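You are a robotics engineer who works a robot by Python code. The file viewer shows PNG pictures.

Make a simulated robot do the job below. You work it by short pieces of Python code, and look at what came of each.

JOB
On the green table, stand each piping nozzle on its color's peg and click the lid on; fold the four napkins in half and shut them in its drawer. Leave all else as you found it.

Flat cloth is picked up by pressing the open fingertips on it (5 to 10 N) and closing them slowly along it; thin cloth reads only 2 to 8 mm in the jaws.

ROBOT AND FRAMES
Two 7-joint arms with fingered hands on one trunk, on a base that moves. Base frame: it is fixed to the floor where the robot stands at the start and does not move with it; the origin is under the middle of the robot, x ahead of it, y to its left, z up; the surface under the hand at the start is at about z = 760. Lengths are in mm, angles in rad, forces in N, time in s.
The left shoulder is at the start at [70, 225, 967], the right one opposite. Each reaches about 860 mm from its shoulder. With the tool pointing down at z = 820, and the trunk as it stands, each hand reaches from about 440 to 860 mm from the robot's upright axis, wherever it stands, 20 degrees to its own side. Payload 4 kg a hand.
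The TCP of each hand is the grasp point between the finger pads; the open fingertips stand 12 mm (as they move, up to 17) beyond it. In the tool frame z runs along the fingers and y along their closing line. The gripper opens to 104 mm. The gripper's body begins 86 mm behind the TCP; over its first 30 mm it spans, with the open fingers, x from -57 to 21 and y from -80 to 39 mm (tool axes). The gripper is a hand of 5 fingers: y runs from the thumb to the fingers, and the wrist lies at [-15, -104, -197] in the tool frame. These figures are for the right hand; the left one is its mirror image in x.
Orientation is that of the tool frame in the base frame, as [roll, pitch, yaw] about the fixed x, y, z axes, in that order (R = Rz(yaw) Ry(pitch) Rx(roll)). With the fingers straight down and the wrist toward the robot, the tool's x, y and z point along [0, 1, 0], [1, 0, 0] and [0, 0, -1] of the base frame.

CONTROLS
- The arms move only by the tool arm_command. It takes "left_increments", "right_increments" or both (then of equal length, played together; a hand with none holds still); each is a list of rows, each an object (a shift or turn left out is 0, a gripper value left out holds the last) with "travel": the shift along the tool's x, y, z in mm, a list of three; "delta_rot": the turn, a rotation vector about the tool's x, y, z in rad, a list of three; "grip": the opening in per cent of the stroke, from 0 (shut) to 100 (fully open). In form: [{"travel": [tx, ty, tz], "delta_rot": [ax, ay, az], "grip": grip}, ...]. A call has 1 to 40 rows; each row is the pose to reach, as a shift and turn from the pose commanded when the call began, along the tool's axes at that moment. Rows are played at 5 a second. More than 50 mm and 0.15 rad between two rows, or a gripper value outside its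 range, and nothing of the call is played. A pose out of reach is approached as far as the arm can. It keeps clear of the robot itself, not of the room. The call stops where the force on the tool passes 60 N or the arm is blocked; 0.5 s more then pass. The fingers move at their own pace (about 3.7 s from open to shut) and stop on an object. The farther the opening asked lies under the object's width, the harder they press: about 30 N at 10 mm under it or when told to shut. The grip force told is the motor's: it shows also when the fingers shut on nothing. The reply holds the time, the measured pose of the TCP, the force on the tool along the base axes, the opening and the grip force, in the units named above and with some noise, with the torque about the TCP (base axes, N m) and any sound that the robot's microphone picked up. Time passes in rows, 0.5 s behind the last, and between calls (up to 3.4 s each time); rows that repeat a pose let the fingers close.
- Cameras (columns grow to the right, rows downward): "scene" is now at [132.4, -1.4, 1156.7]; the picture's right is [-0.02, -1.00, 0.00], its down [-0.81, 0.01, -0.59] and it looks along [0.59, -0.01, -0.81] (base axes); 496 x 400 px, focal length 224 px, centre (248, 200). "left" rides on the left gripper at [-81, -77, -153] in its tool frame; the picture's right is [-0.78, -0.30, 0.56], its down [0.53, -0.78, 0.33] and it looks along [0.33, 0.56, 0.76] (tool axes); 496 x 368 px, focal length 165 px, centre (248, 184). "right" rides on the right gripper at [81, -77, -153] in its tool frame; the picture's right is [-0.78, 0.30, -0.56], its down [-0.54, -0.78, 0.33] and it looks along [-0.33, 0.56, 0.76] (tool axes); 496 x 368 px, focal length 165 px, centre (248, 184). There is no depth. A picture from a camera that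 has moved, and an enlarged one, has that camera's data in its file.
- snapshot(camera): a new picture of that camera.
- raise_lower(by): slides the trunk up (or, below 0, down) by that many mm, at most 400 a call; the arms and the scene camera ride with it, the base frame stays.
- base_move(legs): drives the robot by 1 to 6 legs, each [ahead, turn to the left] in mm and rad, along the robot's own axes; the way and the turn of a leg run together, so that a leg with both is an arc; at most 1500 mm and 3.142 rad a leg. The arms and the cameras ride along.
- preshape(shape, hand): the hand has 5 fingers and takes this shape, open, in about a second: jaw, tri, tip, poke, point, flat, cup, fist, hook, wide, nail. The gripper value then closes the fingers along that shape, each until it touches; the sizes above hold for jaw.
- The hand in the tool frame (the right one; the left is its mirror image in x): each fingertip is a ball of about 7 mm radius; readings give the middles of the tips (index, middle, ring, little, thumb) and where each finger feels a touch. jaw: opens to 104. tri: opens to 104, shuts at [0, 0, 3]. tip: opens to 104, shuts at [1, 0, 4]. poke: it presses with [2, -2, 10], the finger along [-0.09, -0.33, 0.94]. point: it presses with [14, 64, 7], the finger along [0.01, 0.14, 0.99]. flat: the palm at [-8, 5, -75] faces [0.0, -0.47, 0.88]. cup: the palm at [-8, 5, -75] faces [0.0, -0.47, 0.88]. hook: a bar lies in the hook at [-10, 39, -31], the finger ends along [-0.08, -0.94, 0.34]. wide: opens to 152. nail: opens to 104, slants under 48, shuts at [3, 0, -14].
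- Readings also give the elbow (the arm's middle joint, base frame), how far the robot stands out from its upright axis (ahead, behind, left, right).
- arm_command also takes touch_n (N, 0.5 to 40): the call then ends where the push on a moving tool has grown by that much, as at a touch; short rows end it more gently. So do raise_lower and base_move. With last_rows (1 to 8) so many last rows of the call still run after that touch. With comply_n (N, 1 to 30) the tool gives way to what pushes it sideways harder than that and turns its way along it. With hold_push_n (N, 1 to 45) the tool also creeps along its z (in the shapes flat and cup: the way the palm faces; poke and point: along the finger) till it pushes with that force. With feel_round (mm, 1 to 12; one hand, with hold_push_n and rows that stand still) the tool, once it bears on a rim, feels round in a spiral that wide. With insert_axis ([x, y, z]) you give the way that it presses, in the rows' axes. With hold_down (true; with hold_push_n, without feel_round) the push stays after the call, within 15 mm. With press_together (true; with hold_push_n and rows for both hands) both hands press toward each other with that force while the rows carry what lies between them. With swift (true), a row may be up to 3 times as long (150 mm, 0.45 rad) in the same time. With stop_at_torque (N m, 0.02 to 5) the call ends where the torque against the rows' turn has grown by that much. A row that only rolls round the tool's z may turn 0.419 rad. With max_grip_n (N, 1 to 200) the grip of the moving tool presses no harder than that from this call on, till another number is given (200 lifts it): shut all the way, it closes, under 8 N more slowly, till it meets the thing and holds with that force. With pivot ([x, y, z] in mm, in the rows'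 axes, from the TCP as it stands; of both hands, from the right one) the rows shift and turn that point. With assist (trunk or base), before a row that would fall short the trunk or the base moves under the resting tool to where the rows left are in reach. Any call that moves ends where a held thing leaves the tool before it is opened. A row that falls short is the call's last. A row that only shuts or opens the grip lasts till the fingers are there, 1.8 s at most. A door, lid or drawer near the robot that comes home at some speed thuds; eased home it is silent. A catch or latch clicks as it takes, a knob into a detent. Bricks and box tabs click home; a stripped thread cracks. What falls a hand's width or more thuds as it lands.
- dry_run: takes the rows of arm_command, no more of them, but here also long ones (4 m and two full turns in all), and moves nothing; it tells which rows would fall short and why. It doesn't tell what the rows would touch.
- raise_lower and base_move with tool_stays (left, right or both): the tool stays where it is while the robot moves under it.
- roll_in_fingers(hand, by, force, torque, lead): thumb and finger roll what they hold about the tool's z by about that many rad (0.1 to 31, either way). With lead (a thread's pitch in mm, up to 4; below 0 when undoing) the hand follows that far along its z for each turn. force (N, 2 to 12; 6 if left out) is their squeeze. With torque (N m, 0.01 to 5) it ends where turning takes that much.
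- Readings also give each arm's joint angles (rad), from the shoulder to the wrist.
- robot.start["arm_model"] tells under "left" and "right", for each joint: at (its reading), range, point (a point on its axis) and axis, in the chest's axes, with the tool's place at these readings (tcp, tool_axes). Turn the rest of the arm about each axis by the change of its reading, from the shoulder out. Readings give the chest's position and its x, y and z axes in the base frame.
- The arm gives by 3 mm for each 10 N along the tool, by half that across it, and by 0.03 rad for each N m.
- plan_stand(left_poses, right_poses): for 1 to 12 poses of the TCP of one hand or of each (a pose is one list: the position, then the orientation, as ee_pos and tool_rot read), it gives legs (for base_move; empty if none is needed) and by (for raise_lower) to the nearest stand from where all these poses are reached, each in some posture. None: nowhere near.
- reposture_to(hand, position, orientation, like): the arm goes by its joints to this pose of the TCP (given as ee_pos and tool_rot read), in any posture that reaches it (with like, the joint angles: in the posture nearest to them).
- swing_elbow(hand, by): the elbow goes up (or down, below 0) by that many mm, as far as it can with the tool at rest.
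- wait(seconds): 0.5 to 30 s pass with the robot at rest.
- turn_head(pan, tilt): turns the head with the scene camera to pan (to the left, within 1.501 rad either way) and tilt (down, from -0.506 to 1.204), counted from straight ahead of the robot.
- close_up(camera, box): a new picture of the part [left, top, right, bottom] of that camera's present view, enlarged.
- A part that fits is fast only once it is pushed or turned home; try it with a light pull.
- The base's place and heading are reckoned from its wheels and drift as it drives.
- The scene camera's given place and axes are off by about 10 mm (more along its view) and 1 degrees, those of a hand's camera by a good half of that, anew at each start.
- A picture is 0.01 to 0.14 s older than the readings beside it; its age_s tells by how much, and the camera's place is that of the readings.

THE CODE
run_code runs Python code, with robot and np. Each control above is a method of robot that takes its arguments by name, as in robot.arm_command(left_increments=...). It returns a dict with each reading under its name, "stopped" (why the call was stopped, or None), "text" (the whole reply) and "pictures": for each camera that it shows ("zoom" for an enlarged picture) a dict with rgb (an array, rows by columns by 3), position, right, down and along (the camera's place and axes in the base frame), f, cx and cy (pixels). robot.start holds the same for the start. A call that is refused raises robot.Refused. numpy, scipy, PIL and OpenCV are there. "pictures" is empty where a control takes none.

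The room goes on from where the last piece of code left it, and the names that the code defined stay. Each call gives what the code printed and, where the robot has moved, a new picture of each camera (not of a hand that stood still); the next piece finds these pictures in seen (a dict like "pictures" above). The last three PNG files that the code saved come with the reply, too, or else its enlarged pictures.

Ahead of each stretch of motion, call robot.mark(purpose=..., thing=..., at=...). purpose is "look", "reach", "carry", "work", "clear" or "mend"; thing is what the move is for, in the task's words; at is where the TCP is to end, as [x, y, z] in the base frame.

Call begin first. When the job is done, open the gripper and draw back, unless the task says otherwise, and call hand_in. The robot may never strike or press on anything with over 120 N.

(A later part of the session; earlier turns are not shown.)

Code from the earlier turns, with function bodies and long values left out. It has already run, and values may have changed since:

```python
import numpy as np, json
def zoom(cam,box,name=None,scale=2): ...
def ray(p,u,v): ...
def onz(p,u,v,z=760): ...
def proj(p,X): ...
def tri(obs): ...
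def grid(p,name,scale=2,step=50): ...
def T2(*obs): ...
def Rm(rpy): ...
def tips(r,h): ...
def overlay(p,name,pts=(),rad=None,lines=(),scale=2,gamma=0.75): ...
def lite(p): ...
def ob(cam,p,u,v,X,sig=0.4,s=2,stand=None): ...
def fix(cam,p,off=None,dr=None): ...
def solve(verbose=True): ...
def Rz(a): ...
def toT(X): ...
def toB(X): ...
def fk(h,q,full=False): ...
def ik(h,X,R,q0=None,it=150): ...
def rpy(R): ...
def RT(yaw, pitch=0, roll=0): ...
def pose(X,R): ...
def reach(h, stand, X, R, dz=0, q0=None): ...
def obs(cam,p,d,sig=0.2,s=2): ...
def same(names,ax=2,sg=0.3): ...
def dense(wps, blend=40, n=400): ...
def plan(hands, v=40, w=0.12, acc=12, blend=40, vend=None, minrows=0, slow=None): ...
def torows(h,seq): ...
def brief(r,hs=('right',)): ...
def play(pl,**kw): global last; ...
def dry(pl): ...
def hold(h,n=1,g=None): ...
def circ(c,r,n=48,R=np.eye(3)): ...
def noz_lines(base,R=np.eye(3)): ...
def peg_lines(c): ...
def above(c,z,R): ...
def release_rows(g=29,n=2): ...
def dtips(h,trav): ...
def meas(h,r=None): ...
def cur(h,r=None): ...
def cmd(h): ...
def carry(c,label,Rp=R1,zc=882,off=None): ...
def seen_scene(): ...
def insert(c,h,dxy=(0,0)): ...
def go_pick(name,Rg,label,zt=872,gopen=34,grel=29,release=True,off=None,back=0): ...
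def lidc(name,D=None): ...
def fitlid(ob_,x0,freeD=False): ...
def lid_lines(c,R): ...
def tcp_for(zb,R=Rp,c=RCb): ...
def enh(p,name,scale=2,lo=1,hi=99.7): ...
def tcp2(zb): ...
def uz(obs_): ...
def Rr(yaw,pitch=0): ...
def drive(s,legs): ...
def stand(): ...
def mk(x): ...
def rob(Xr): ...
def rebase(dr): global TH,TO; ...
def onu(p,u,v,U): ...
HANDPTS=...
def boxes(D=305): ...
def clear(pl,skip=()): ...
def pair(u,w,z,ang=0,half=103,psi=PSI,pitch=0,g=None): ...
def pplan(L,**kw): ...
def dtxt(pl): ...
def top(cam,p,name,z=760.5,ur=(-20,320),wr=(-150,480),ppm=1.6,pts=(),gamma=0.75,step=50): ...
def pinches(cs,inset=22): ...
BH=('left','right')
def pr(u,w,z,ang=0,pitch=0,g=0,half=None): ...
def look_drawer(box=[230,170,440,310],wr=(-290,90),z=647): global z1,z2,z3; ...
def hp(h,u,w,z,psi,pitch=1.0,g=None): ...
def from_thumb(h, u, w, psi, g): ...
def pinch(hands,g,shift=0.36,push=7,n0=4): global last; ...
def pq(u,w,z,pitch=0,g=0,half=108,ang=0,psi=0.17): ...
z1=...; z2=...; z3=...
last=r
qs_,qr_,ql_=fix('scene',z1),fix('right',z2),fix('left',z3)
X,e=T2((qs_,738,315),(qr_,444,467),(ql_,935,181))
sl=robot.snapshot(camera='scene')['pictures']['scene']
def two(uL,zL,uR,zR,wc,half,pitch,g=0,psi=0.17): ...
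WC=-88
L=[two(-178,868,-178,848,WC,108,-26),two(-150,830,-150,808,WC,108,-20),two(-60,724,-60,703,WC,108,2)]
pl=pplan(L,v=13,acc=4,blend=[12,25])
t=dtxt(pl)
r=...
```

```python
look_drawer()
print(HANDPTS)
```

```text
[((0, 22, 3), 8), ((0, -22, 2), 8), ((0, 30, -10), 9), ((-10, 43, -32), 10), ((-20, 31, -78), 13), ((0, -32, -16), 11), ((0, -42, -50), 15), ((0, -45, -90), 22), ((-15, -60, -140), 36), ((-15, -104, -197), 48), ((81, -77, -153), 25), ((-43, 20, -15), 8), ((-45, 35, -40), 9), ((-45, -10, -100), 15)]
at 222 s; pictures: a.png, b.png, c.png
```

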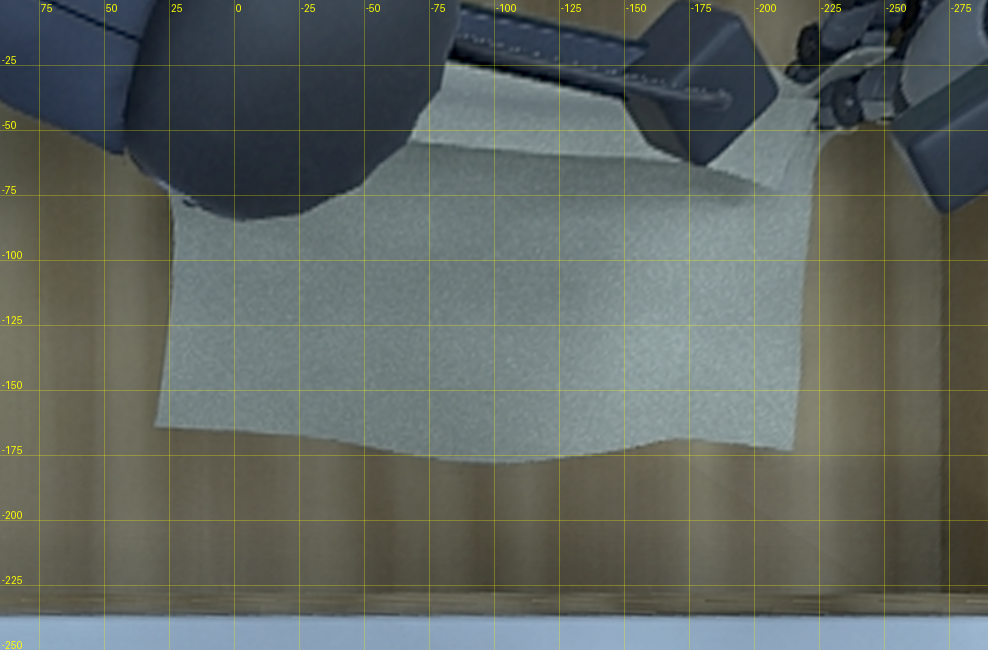

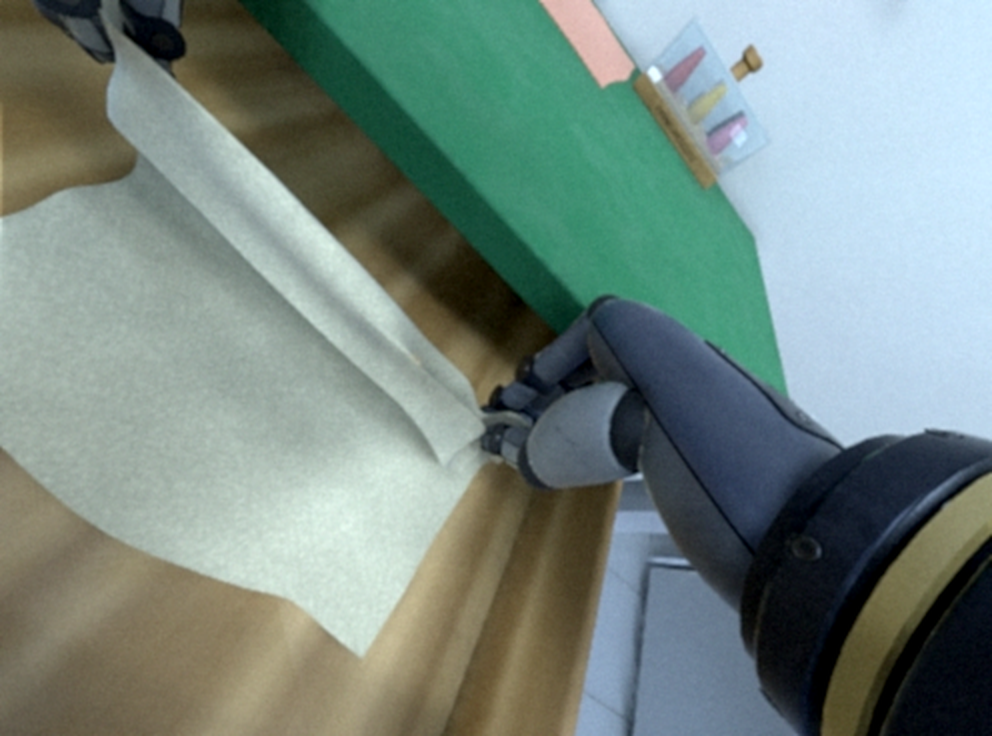

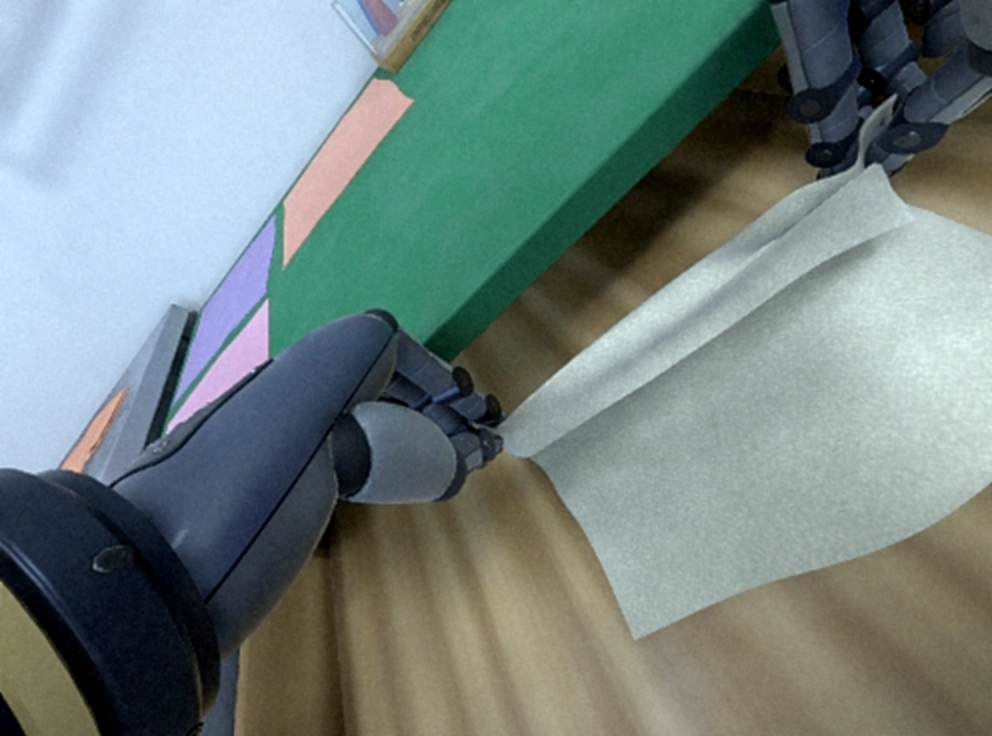

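```python
L=[two(-84,706,-75,692,-88,108,1),two(-99,680,-86,677,-88,108,0)]
pl=pplan(L,v=14,acc=6,blend=15)
print(len(pl['left']));clear(pl);print(dry(pl))
robot.mark(purpose='work',thing='cream napkin',at=toB([-86,-196,677]).tolist())
r=play(pl)
look_drawer()
```

```text
6
left {'table': (6, 0, (10.0, 43.0, -32.0))}
right {'table': (4, 0, (-10.0, 43.0, -32.0)), 'wallR': (29, 5, (-45.0, 35.0, -40.0))}
6 rows; every row is in reach
left fingertips at the last pose, as now bent (base frame): [[386.0, 51.0, 675.0], [385.0, 72.0, 679.0], [397.0, 85.0, 680.0], [406.0, 98.0, 692.0], [384.0, 61.0, 679.0]]
right fingertips at the last pose, as now bent (base frame): [[335.0, -143.0, 673.0], [332.0, -160.0, 673.0], [328.0, -176.0, 677.0], [327.0, -192.0, 689.0], [325.0, -149.0, 674.0]]
{'stopped': None, 'text': 'every row is in reach\nleft fingertips at the last pose, as now bent (base frame): [[386.0, 51.0, 675.0], [385.0, 72.0, 679.0], [397.0, 85.0, 680.0], [406.0, 98.0, 692.0], [384.0, 61.0, 679.0]]\nright fingertips at the last pose, as now bent (base frame): [[335.0, -143.0, 673.0], [332.0, -160.0, 673.0], [328.0, -176.0, 677.0], [327.0, -192.0, 689.0], [325.0, -149.0, 674.0]]', 'every row is in reach': '', 'left fingertips at the last pose, as now bent (base frame)': [[386.0, 51.0, 675.0], [385.0, 72.0, 679.0], [397.0, 85.0, 680.0], [406.0, 98.0, 692.0], [384.0, 61.0, 679.0]], 'right fingertips at the last pose, as now bent (base frame)': [[335.0, -143.0, 673.0], [332.0, -160.0, 673.0], [328.0, -176.0, 677.0], [327.0, -192.0, 689.0], [325.0, -149.0, 674.0]], 'pictures': {}}
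t 223.7 stopped: None
  left [384.7  60.2 679.9] T [-98.7  19.7 679.9] [3.14, -0.002, 1.094] F [-1.1, -0.6, -0.3] open 0.0 gf 29.8
  right [ 331.6 -149.2  676.6] T [ -86.4 -196.   676.6] [3.138, 0.0, 1.438] F [1.5, 0.7, 1.2] open 0.0 gf 30.2
  | left joints allow a turn about the tool's z of: [1.571, -1.396]
  | right joints allow a turn about the tool's z of: [2.094, -0.175]
  | stops so far: 1
at 224 s; pictures: scene, right, left, a.png, b.png, c.png
```

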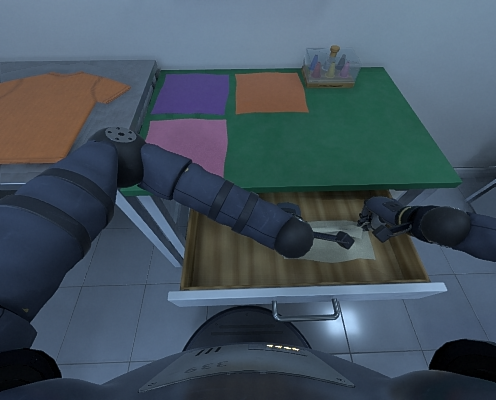

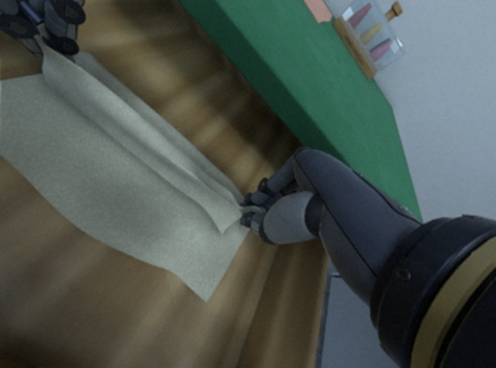

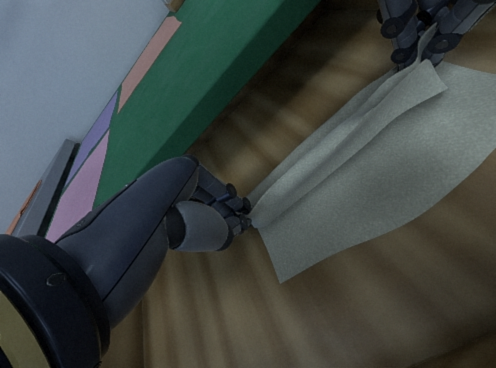

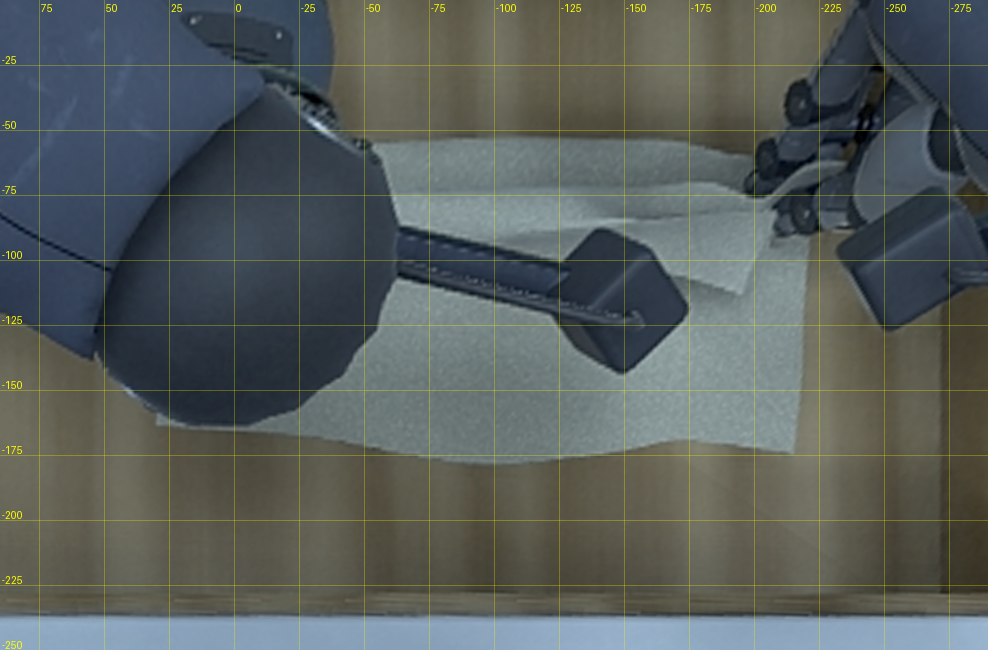

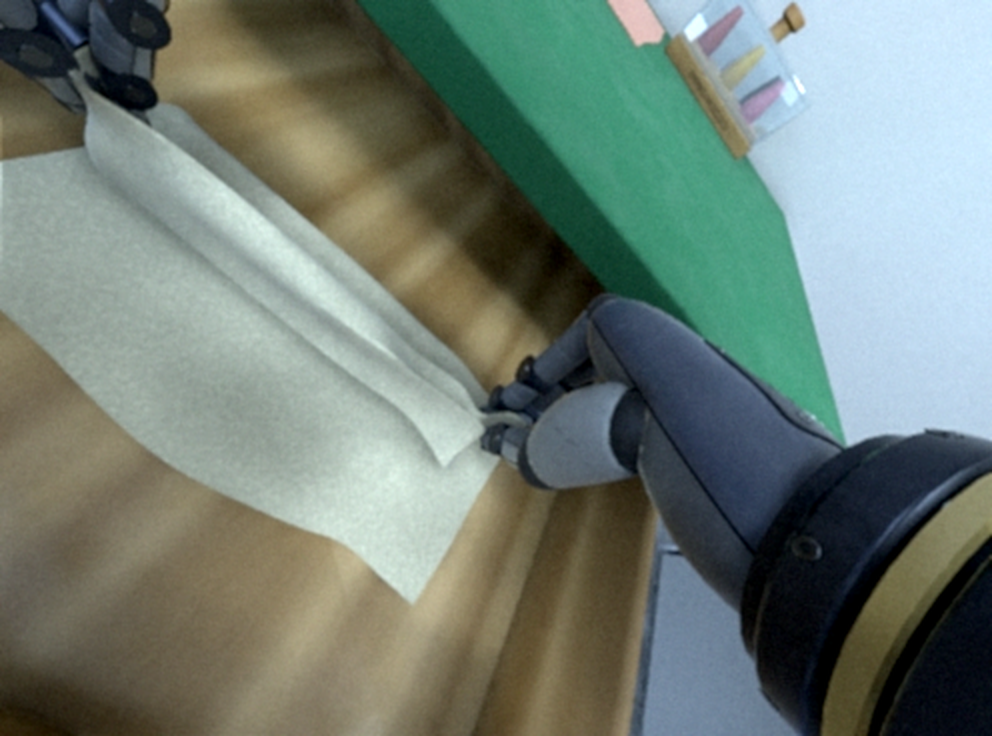

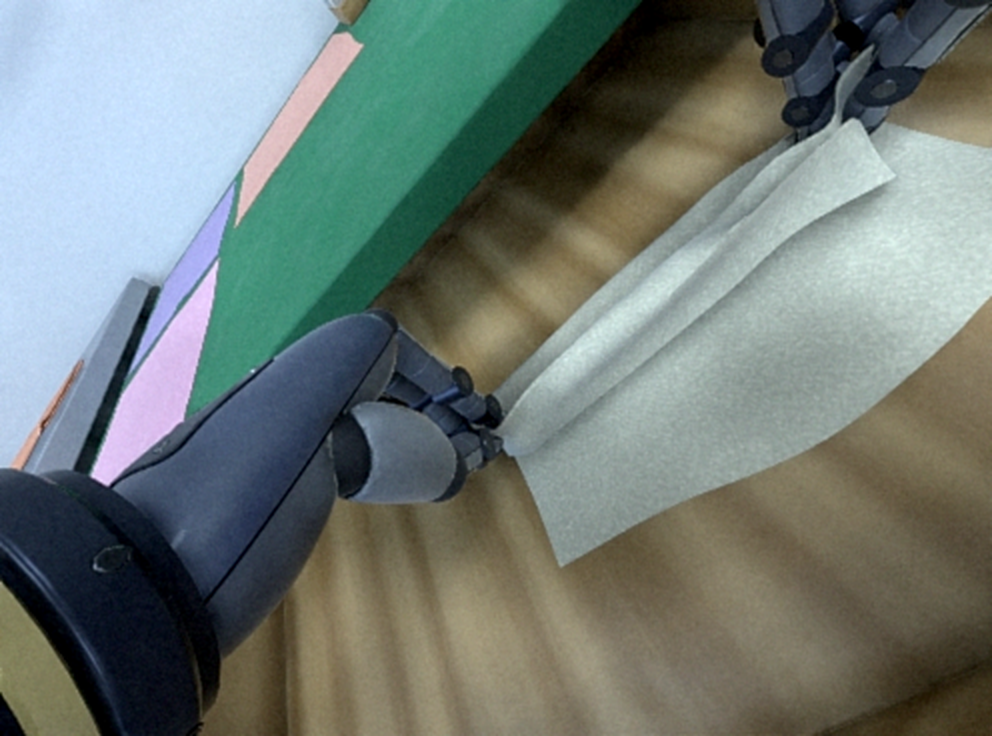

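```python
L=[two(-99-22,678,-86-22,677,-88,104.5,0,g=44)]
pl=pplan(L,v=3,acc=3,minrows=8)
print(len(pl['left']));clear(pl)
robot.mark(purpose='clear',thing='cream napkin',at=toB([-108,-192,677]).tolist())
r=play(pl)
look_drawer()
```

```text
8
left {'table': (45, 0, (10.0, 43.0, -32.0))}
right {'table': (35, 0, (-45.0, 35.0, -40.0)), 'wallR': (29, 0, (-45.0, 35.0, -40.0))}
t 225.7 stopped: None
  left [362.7  63.8 677.9] T [-120.8   16.5  677.9] [3.14, -0.002, 1.094] F [-0.2, 0.3, 2.0] open 46.2 gf 0.1
  right [ 312.7 -139.   676.9] T [-107.5 -191.9  676.9] [-3.14, -0.002, 1.44] F [1.8, -1.0, 1.0] open 45.9 gf 0.1
  | left joints allow a turn about the tool's z of: [1.571, -1.222]
  | right joints allow a turn about the tool's z of: [2.094, -0.175]
  | stops so far: 1
at 226 s; pictures: scene, right, left, a.png, b.png, c.png
```

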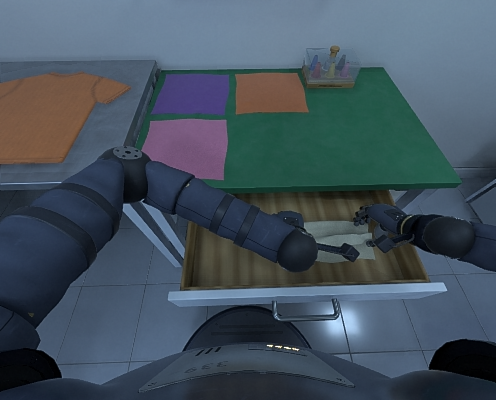

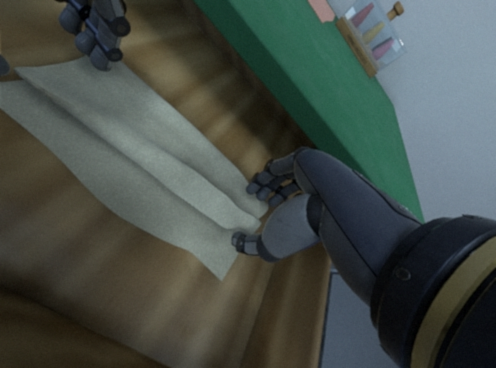

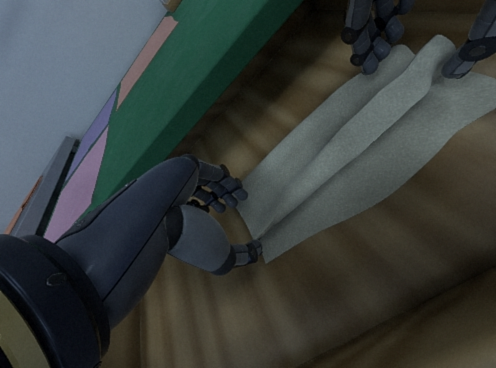

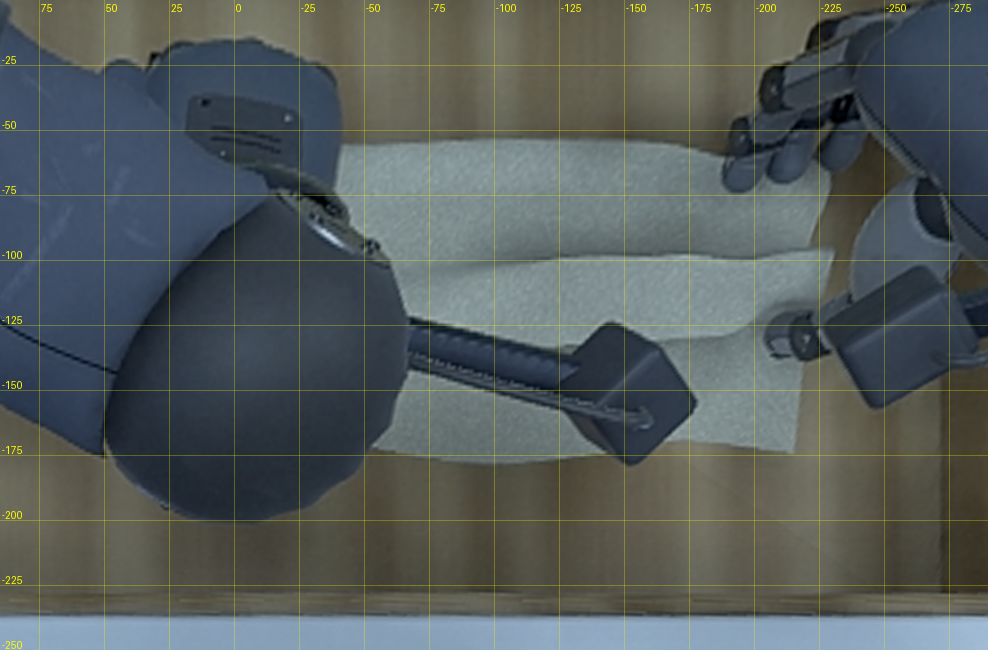

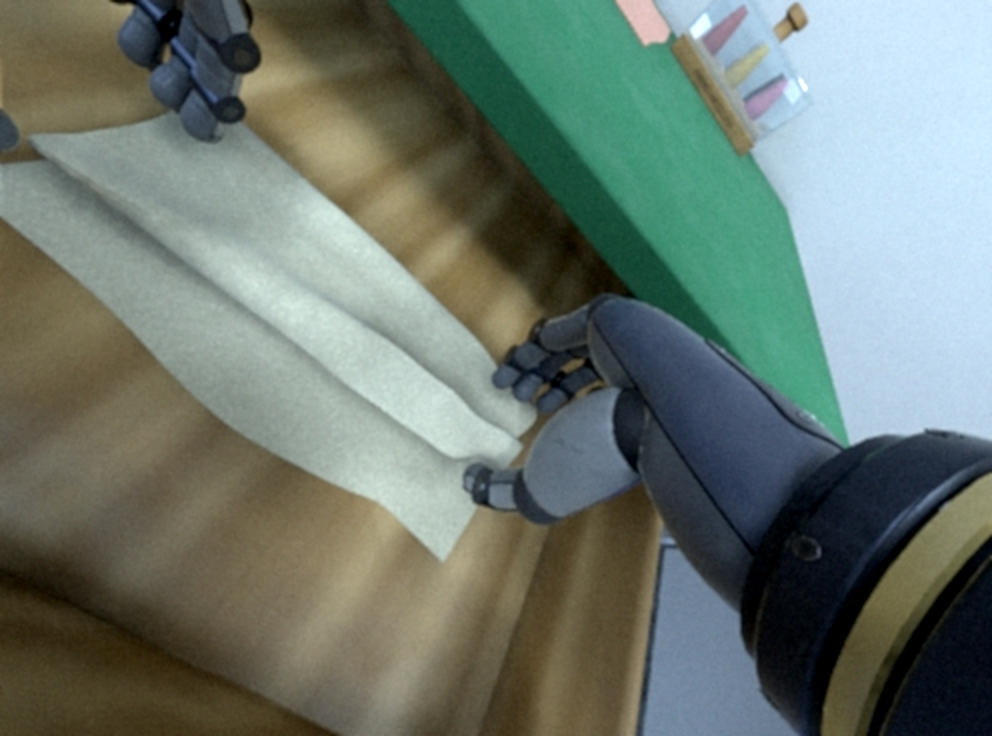

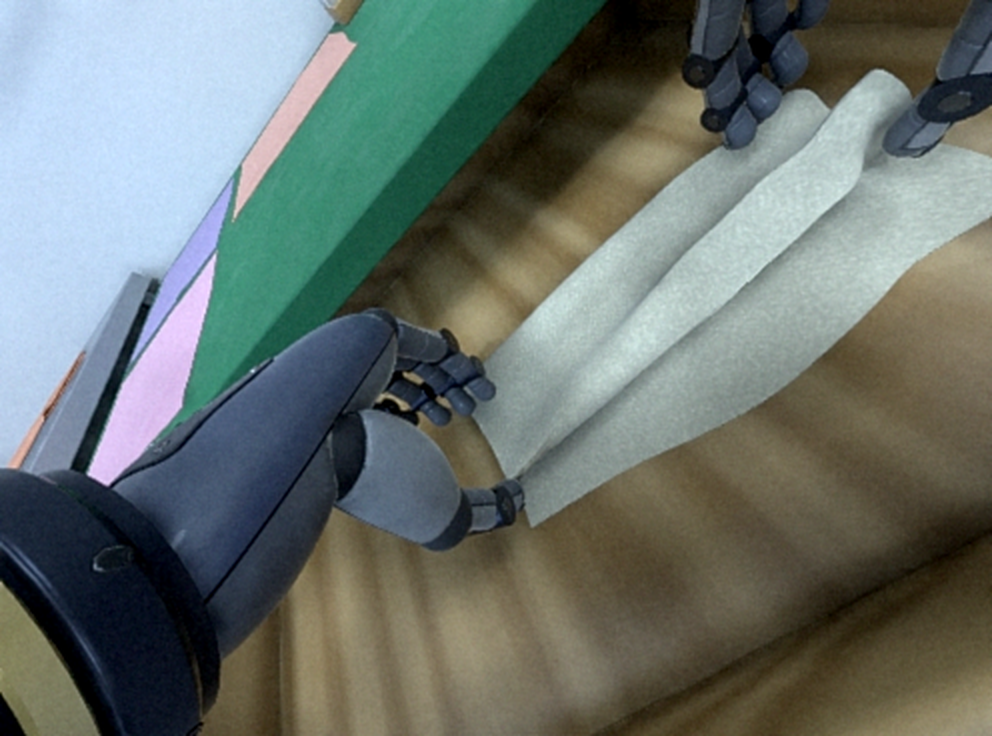

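```python
za=zoom('left',[360,10,496,110]);enh(za,'a.png')
zb=zoom('right',[0,20,140,125]);enh(zb,'b.png')
zc=zoom('right',[190,160,310,290]);enh(zc,'c.png')
```

```text
at 226 s; pictures: a.png, b.png, c.png
```

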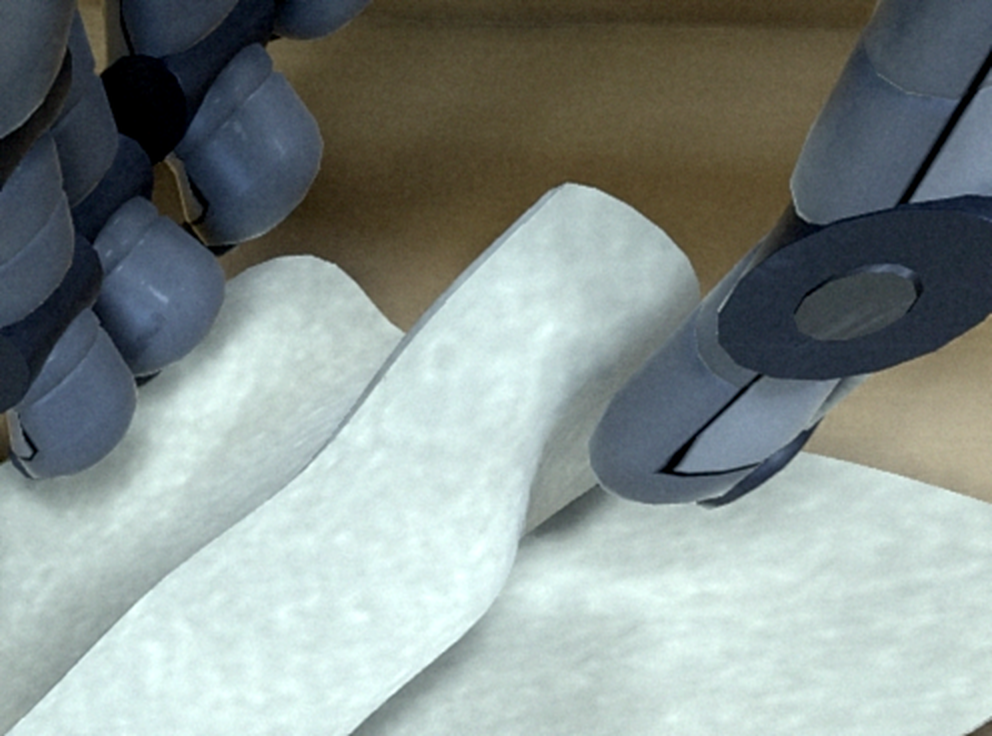

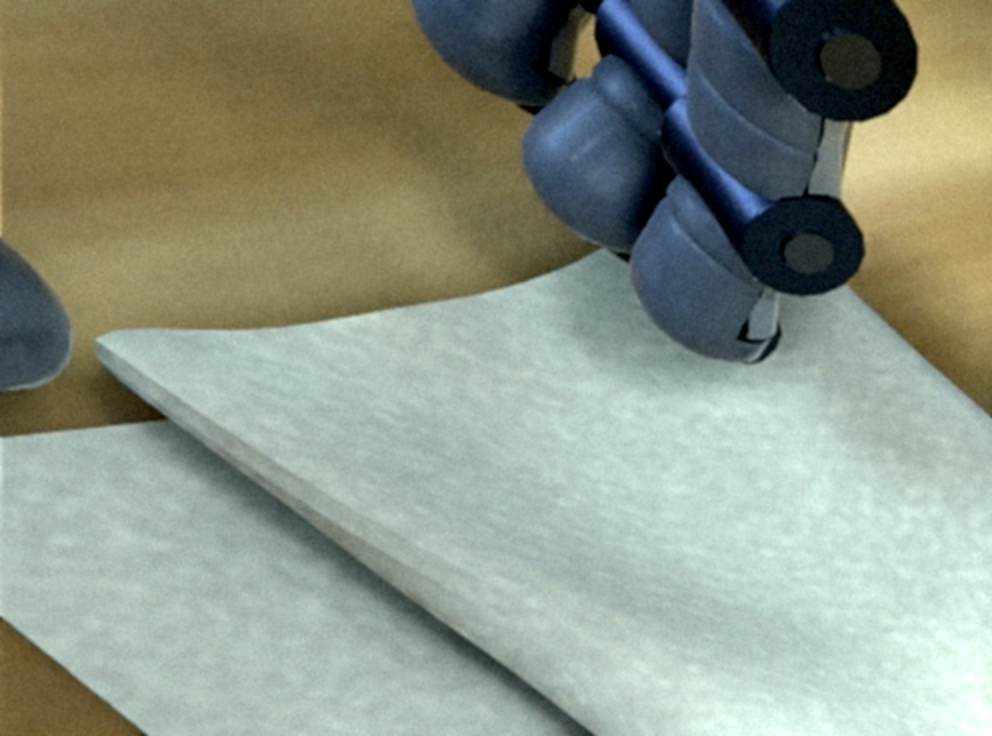

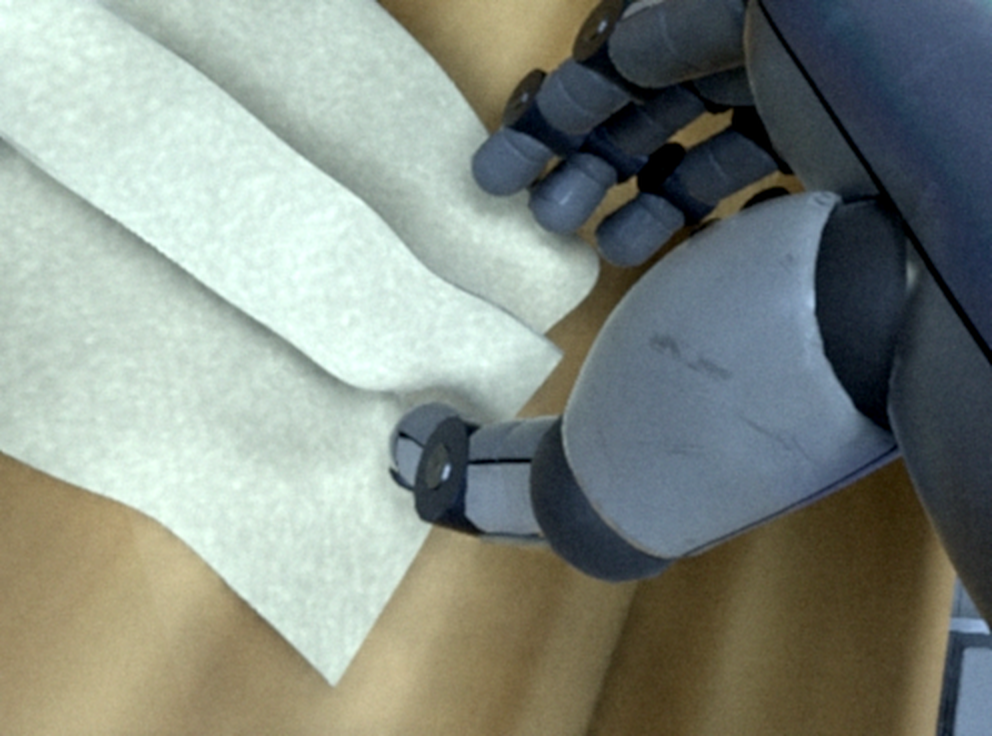

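```python
kw=dict(z=657,ur=(-200,0),wr=(-260,70),ppm=3,step=25)
_=top('right',z2,'a.png',**kw);_=top('left',z3,'b.png',**kw);_=top('scene',z1,'c.png',**kw)
for h in BH:
    p,R=cur(h);print(h,np.round([toT(p+R@np.array(t)) for t in last[h+'_fingertips']]).tolist())
```

```text
left [[-93.0, 5.0, 674.0], [-89.0, 22.0, 674.0], [-87.0, 38.0, 678.0], [-82.0, 52.0, 690.0], [-152.0, 21.0, 675.0]]
right [[-80.0, -182.0, 673.0], [-77.0, -198.0, 673.0], [-74.0, -214.0, 676.0], [-69.0, -228.0, 689.0], [-139.0, -197.0, 675.0]]
at 226 s; pictures: scene, a.png, b.png, c.png
```

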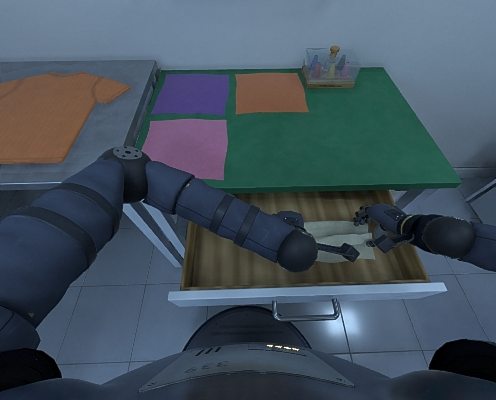

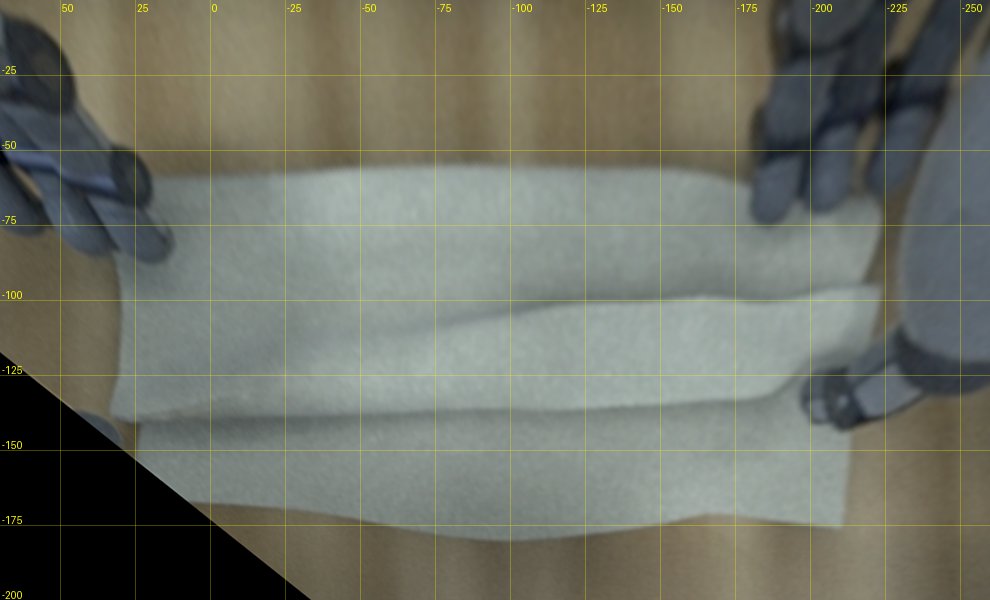

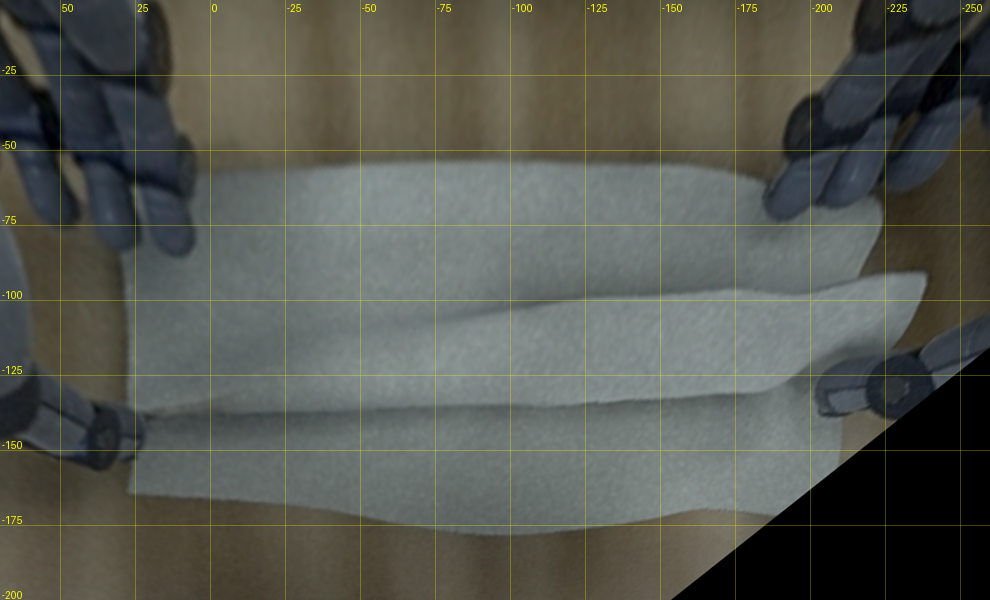

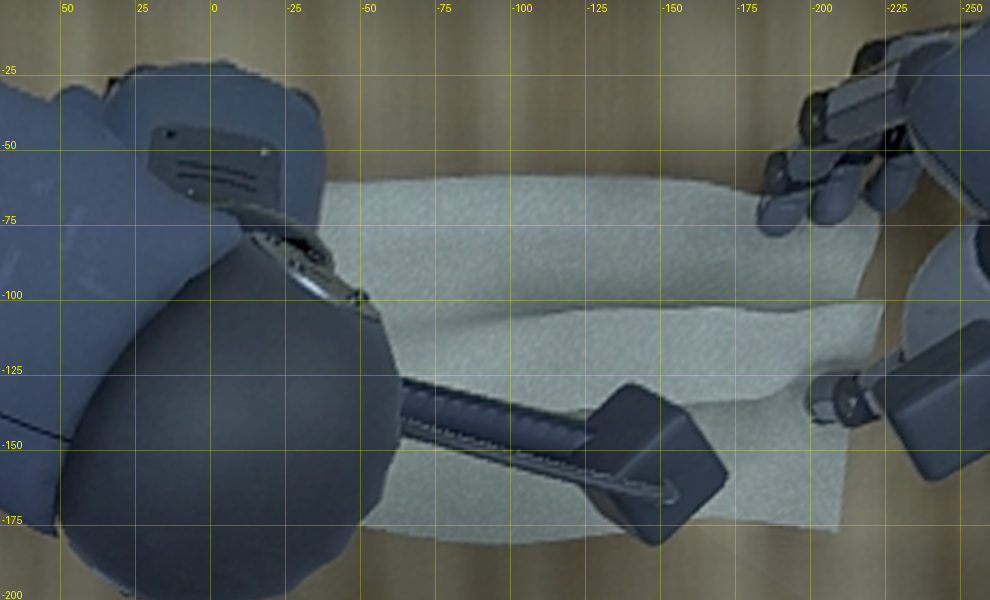

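```python
L=[two(-116,693,-106,694,-91,98,0.5,g=30),two(-80,693,-82,694,-95,88,1,g=22),two(-70,668,-72.5,668,-95,88,1,g=22)]
pl=pplan(L,v=16,acc=8,blend=12,slow={2:9})
print(len(pl['left']));clear(pl);print(dry(pl)['text'][:40])
robot.mark(purpose='mend',thing='cream napkin',at=toB([-72.5,-183,662]).tolist())
r=play(pl)
look_drawer()
for h in BH:
    p,R=cur(h);print(h,np.round([toT(p+R@np.array(t)) for t in last[h+'_fingertips']]).tolist())
```

```text
8
left {'table': (18, 7, (20.0, 31.0, -78.0))}
right {'table': (21, 7, (-20.0, 31.0, -78.0)), 'wallR': (34, 0, (-43.0, 20.0, -15.0))}
8 rows; every row is in reach
left fingertips at the last pose, as now bent (base frame): [[428.0, 7.0, 664.0], [435.0, 22.0, 664.0], [443.0, 36.0, 668.0], [451.0, 49.0, 680.0], [376.0, 40.0, 664.0]]
right fingertips at the last pose, as now bent (base frame): [[379.0, -139.0, 665.0], [377.0, -156.0, 665.0], [375.0, -172.0, 669.0], [376.0, -187.0, 681.0], [318.0, -137.0, 664.0]]
every row is in reach
left fingertips at
t 227.8 stopped: None
  left [404.3  25.7 667.4] T [-69.6  -7.3 667.4] [3.128, -0.005, 1.094] F [-1.6, -0.2, 0.7] open 23.4 gf 0.1
  right [ 348.9 -141.5  668.2] T [ -72.3 -183.4  668.2] [3.128, 0.0, 1.44] F [-0.9, 0.2, 1.6] open 23.4 gf 0.2
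  | left joints allow a turn about the tool's z of: [1.222, -0.873]
  | right joints allow a turn about the tool's z of: [2.094, -0.349]
  | stops so far: 1
left [[-52.0, -16.0, 664.0], [-49.0, 1.0, 663.0], [-47.0, 17.0, 668.0], [-43.0, 30.0, 680.0], [-89.0, -4.0, 665.0]]
right [[-56.0, -175.0, 664.0], [-52.0, -191.0, 665.0], [-49.0, -207.0, 668.0], [-45.0, -222.0, 680.0], [-91.0, -187.0, 665.0]]
at 228 s; pictures: scene, right, left, a.png, b.png, c.png
```

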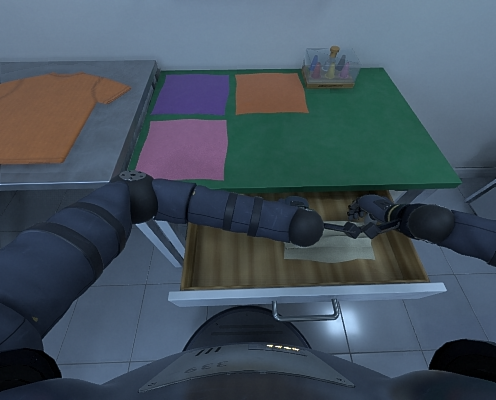

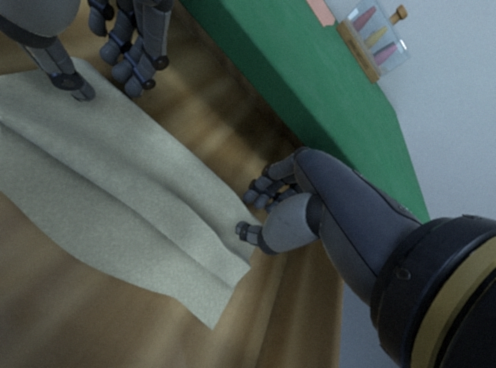

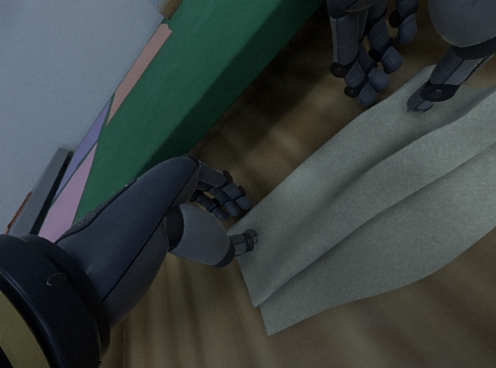

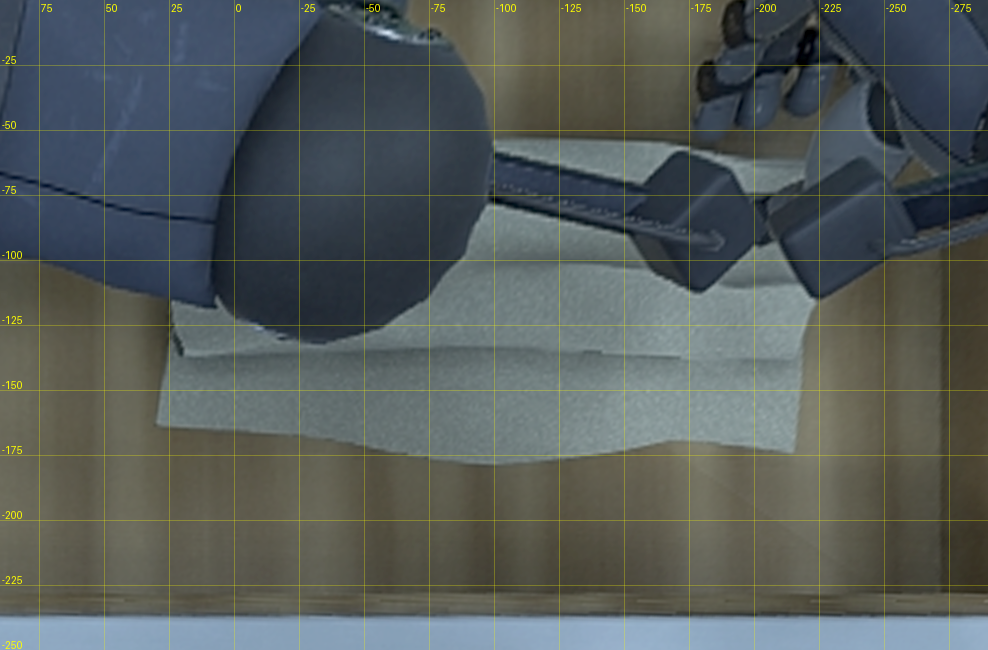

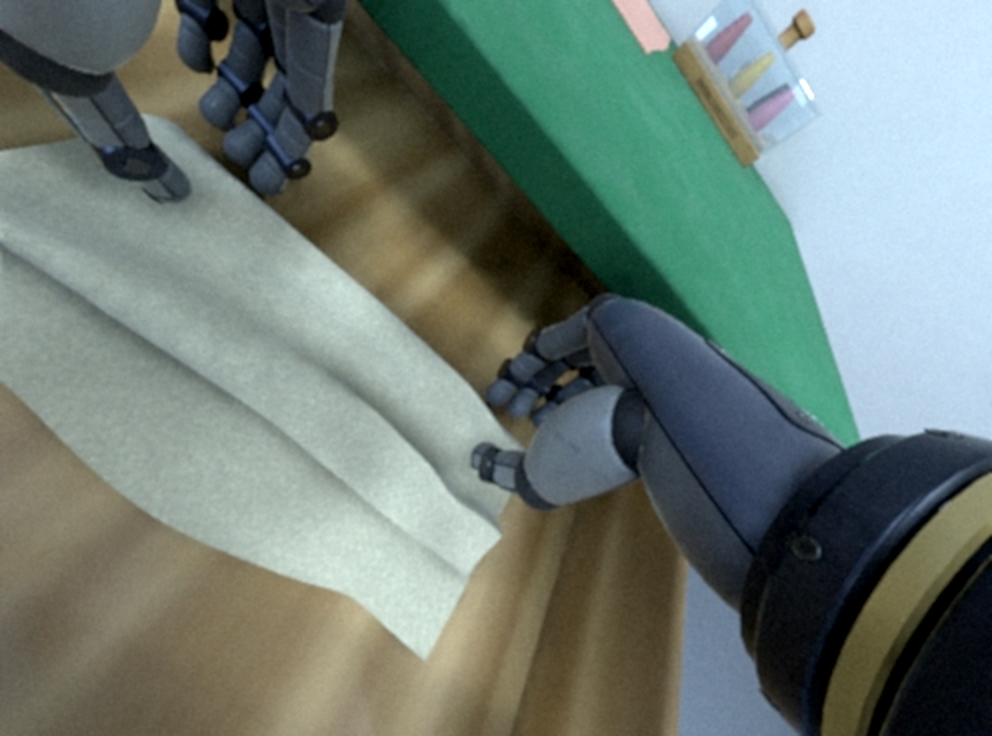

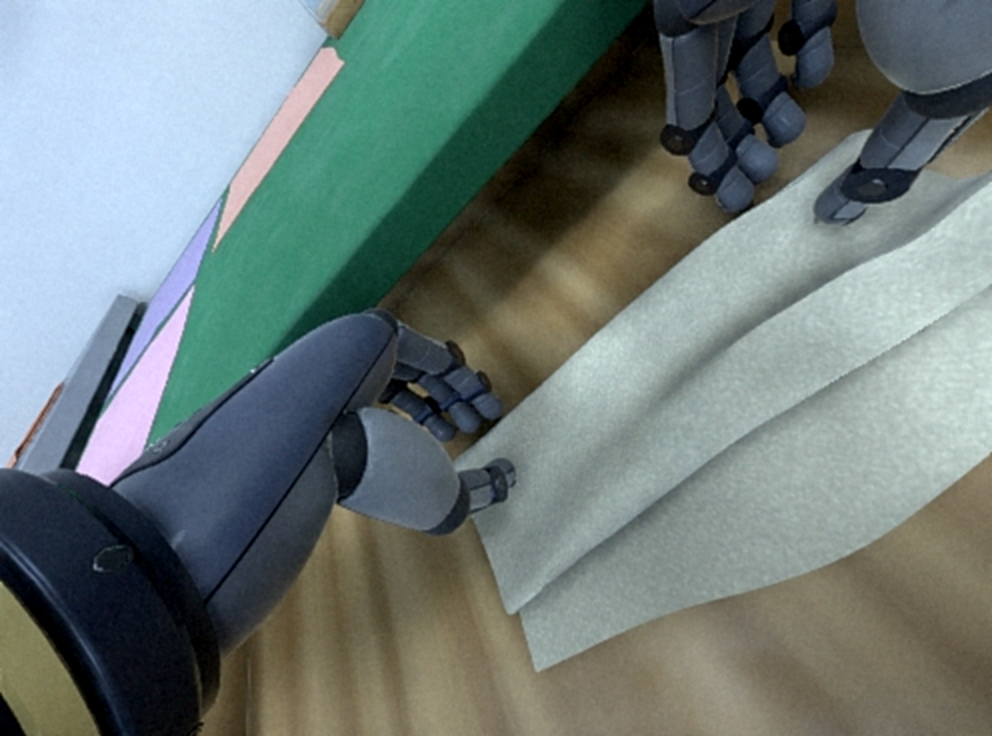

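```python
robot.mark(purpose='mend',thing='cream napkin',at=toB([-72.5,-183,661]).tolist())
r=pinch(BH,22,shift=0.0,push=6,n0=5)
look_drawer()
```

```text
t 232.5 stopped: None
  left [403.7  25.  661.9] T [-70.   -8.2 661.9] [3.122, -0.002, 1.093] F [-1.3, -0.8, 7.8] open 0.0 gf 29.9
  right [ 348.9 -141.1  664.2] T [ -72.4 -183.1  664.2] [3.124, 0.002, 1.44] F [1.3, 0.5, 5.0] open 0.0 gf 30.4
  | left_mean force: [-1.06, -0.72, 5.06]
  | left_touch: [[-7.4, 7.8, 12.3], -, -, -, -]
  | right_mean force: [-0.08, -0.02, 4.65]
  | left joints allow a turn about the tool's z of: [1.222, -0.698]
  | right joints allow a turn about the tool's z of: [2.094, -0.349]
  | stops so far: 1
left [[-6.6, 4.1, 5.1], [13.1, 1.5, 3.2], [26.8, -1.8, 0.2], [42.5, 3.0, -11.6], [0.3, -2.1, 0.0]]
right [[7.3, 6.1, 5.0], [-9.8, 6.2, 5.0], [-27.6, -1.4, -0.5], [-42.9, 2.0, -12.1], [0.0, -2.4, 2.8]]
at 233 s; pictures: scene, right, left, a.png, b.png, c.png
```

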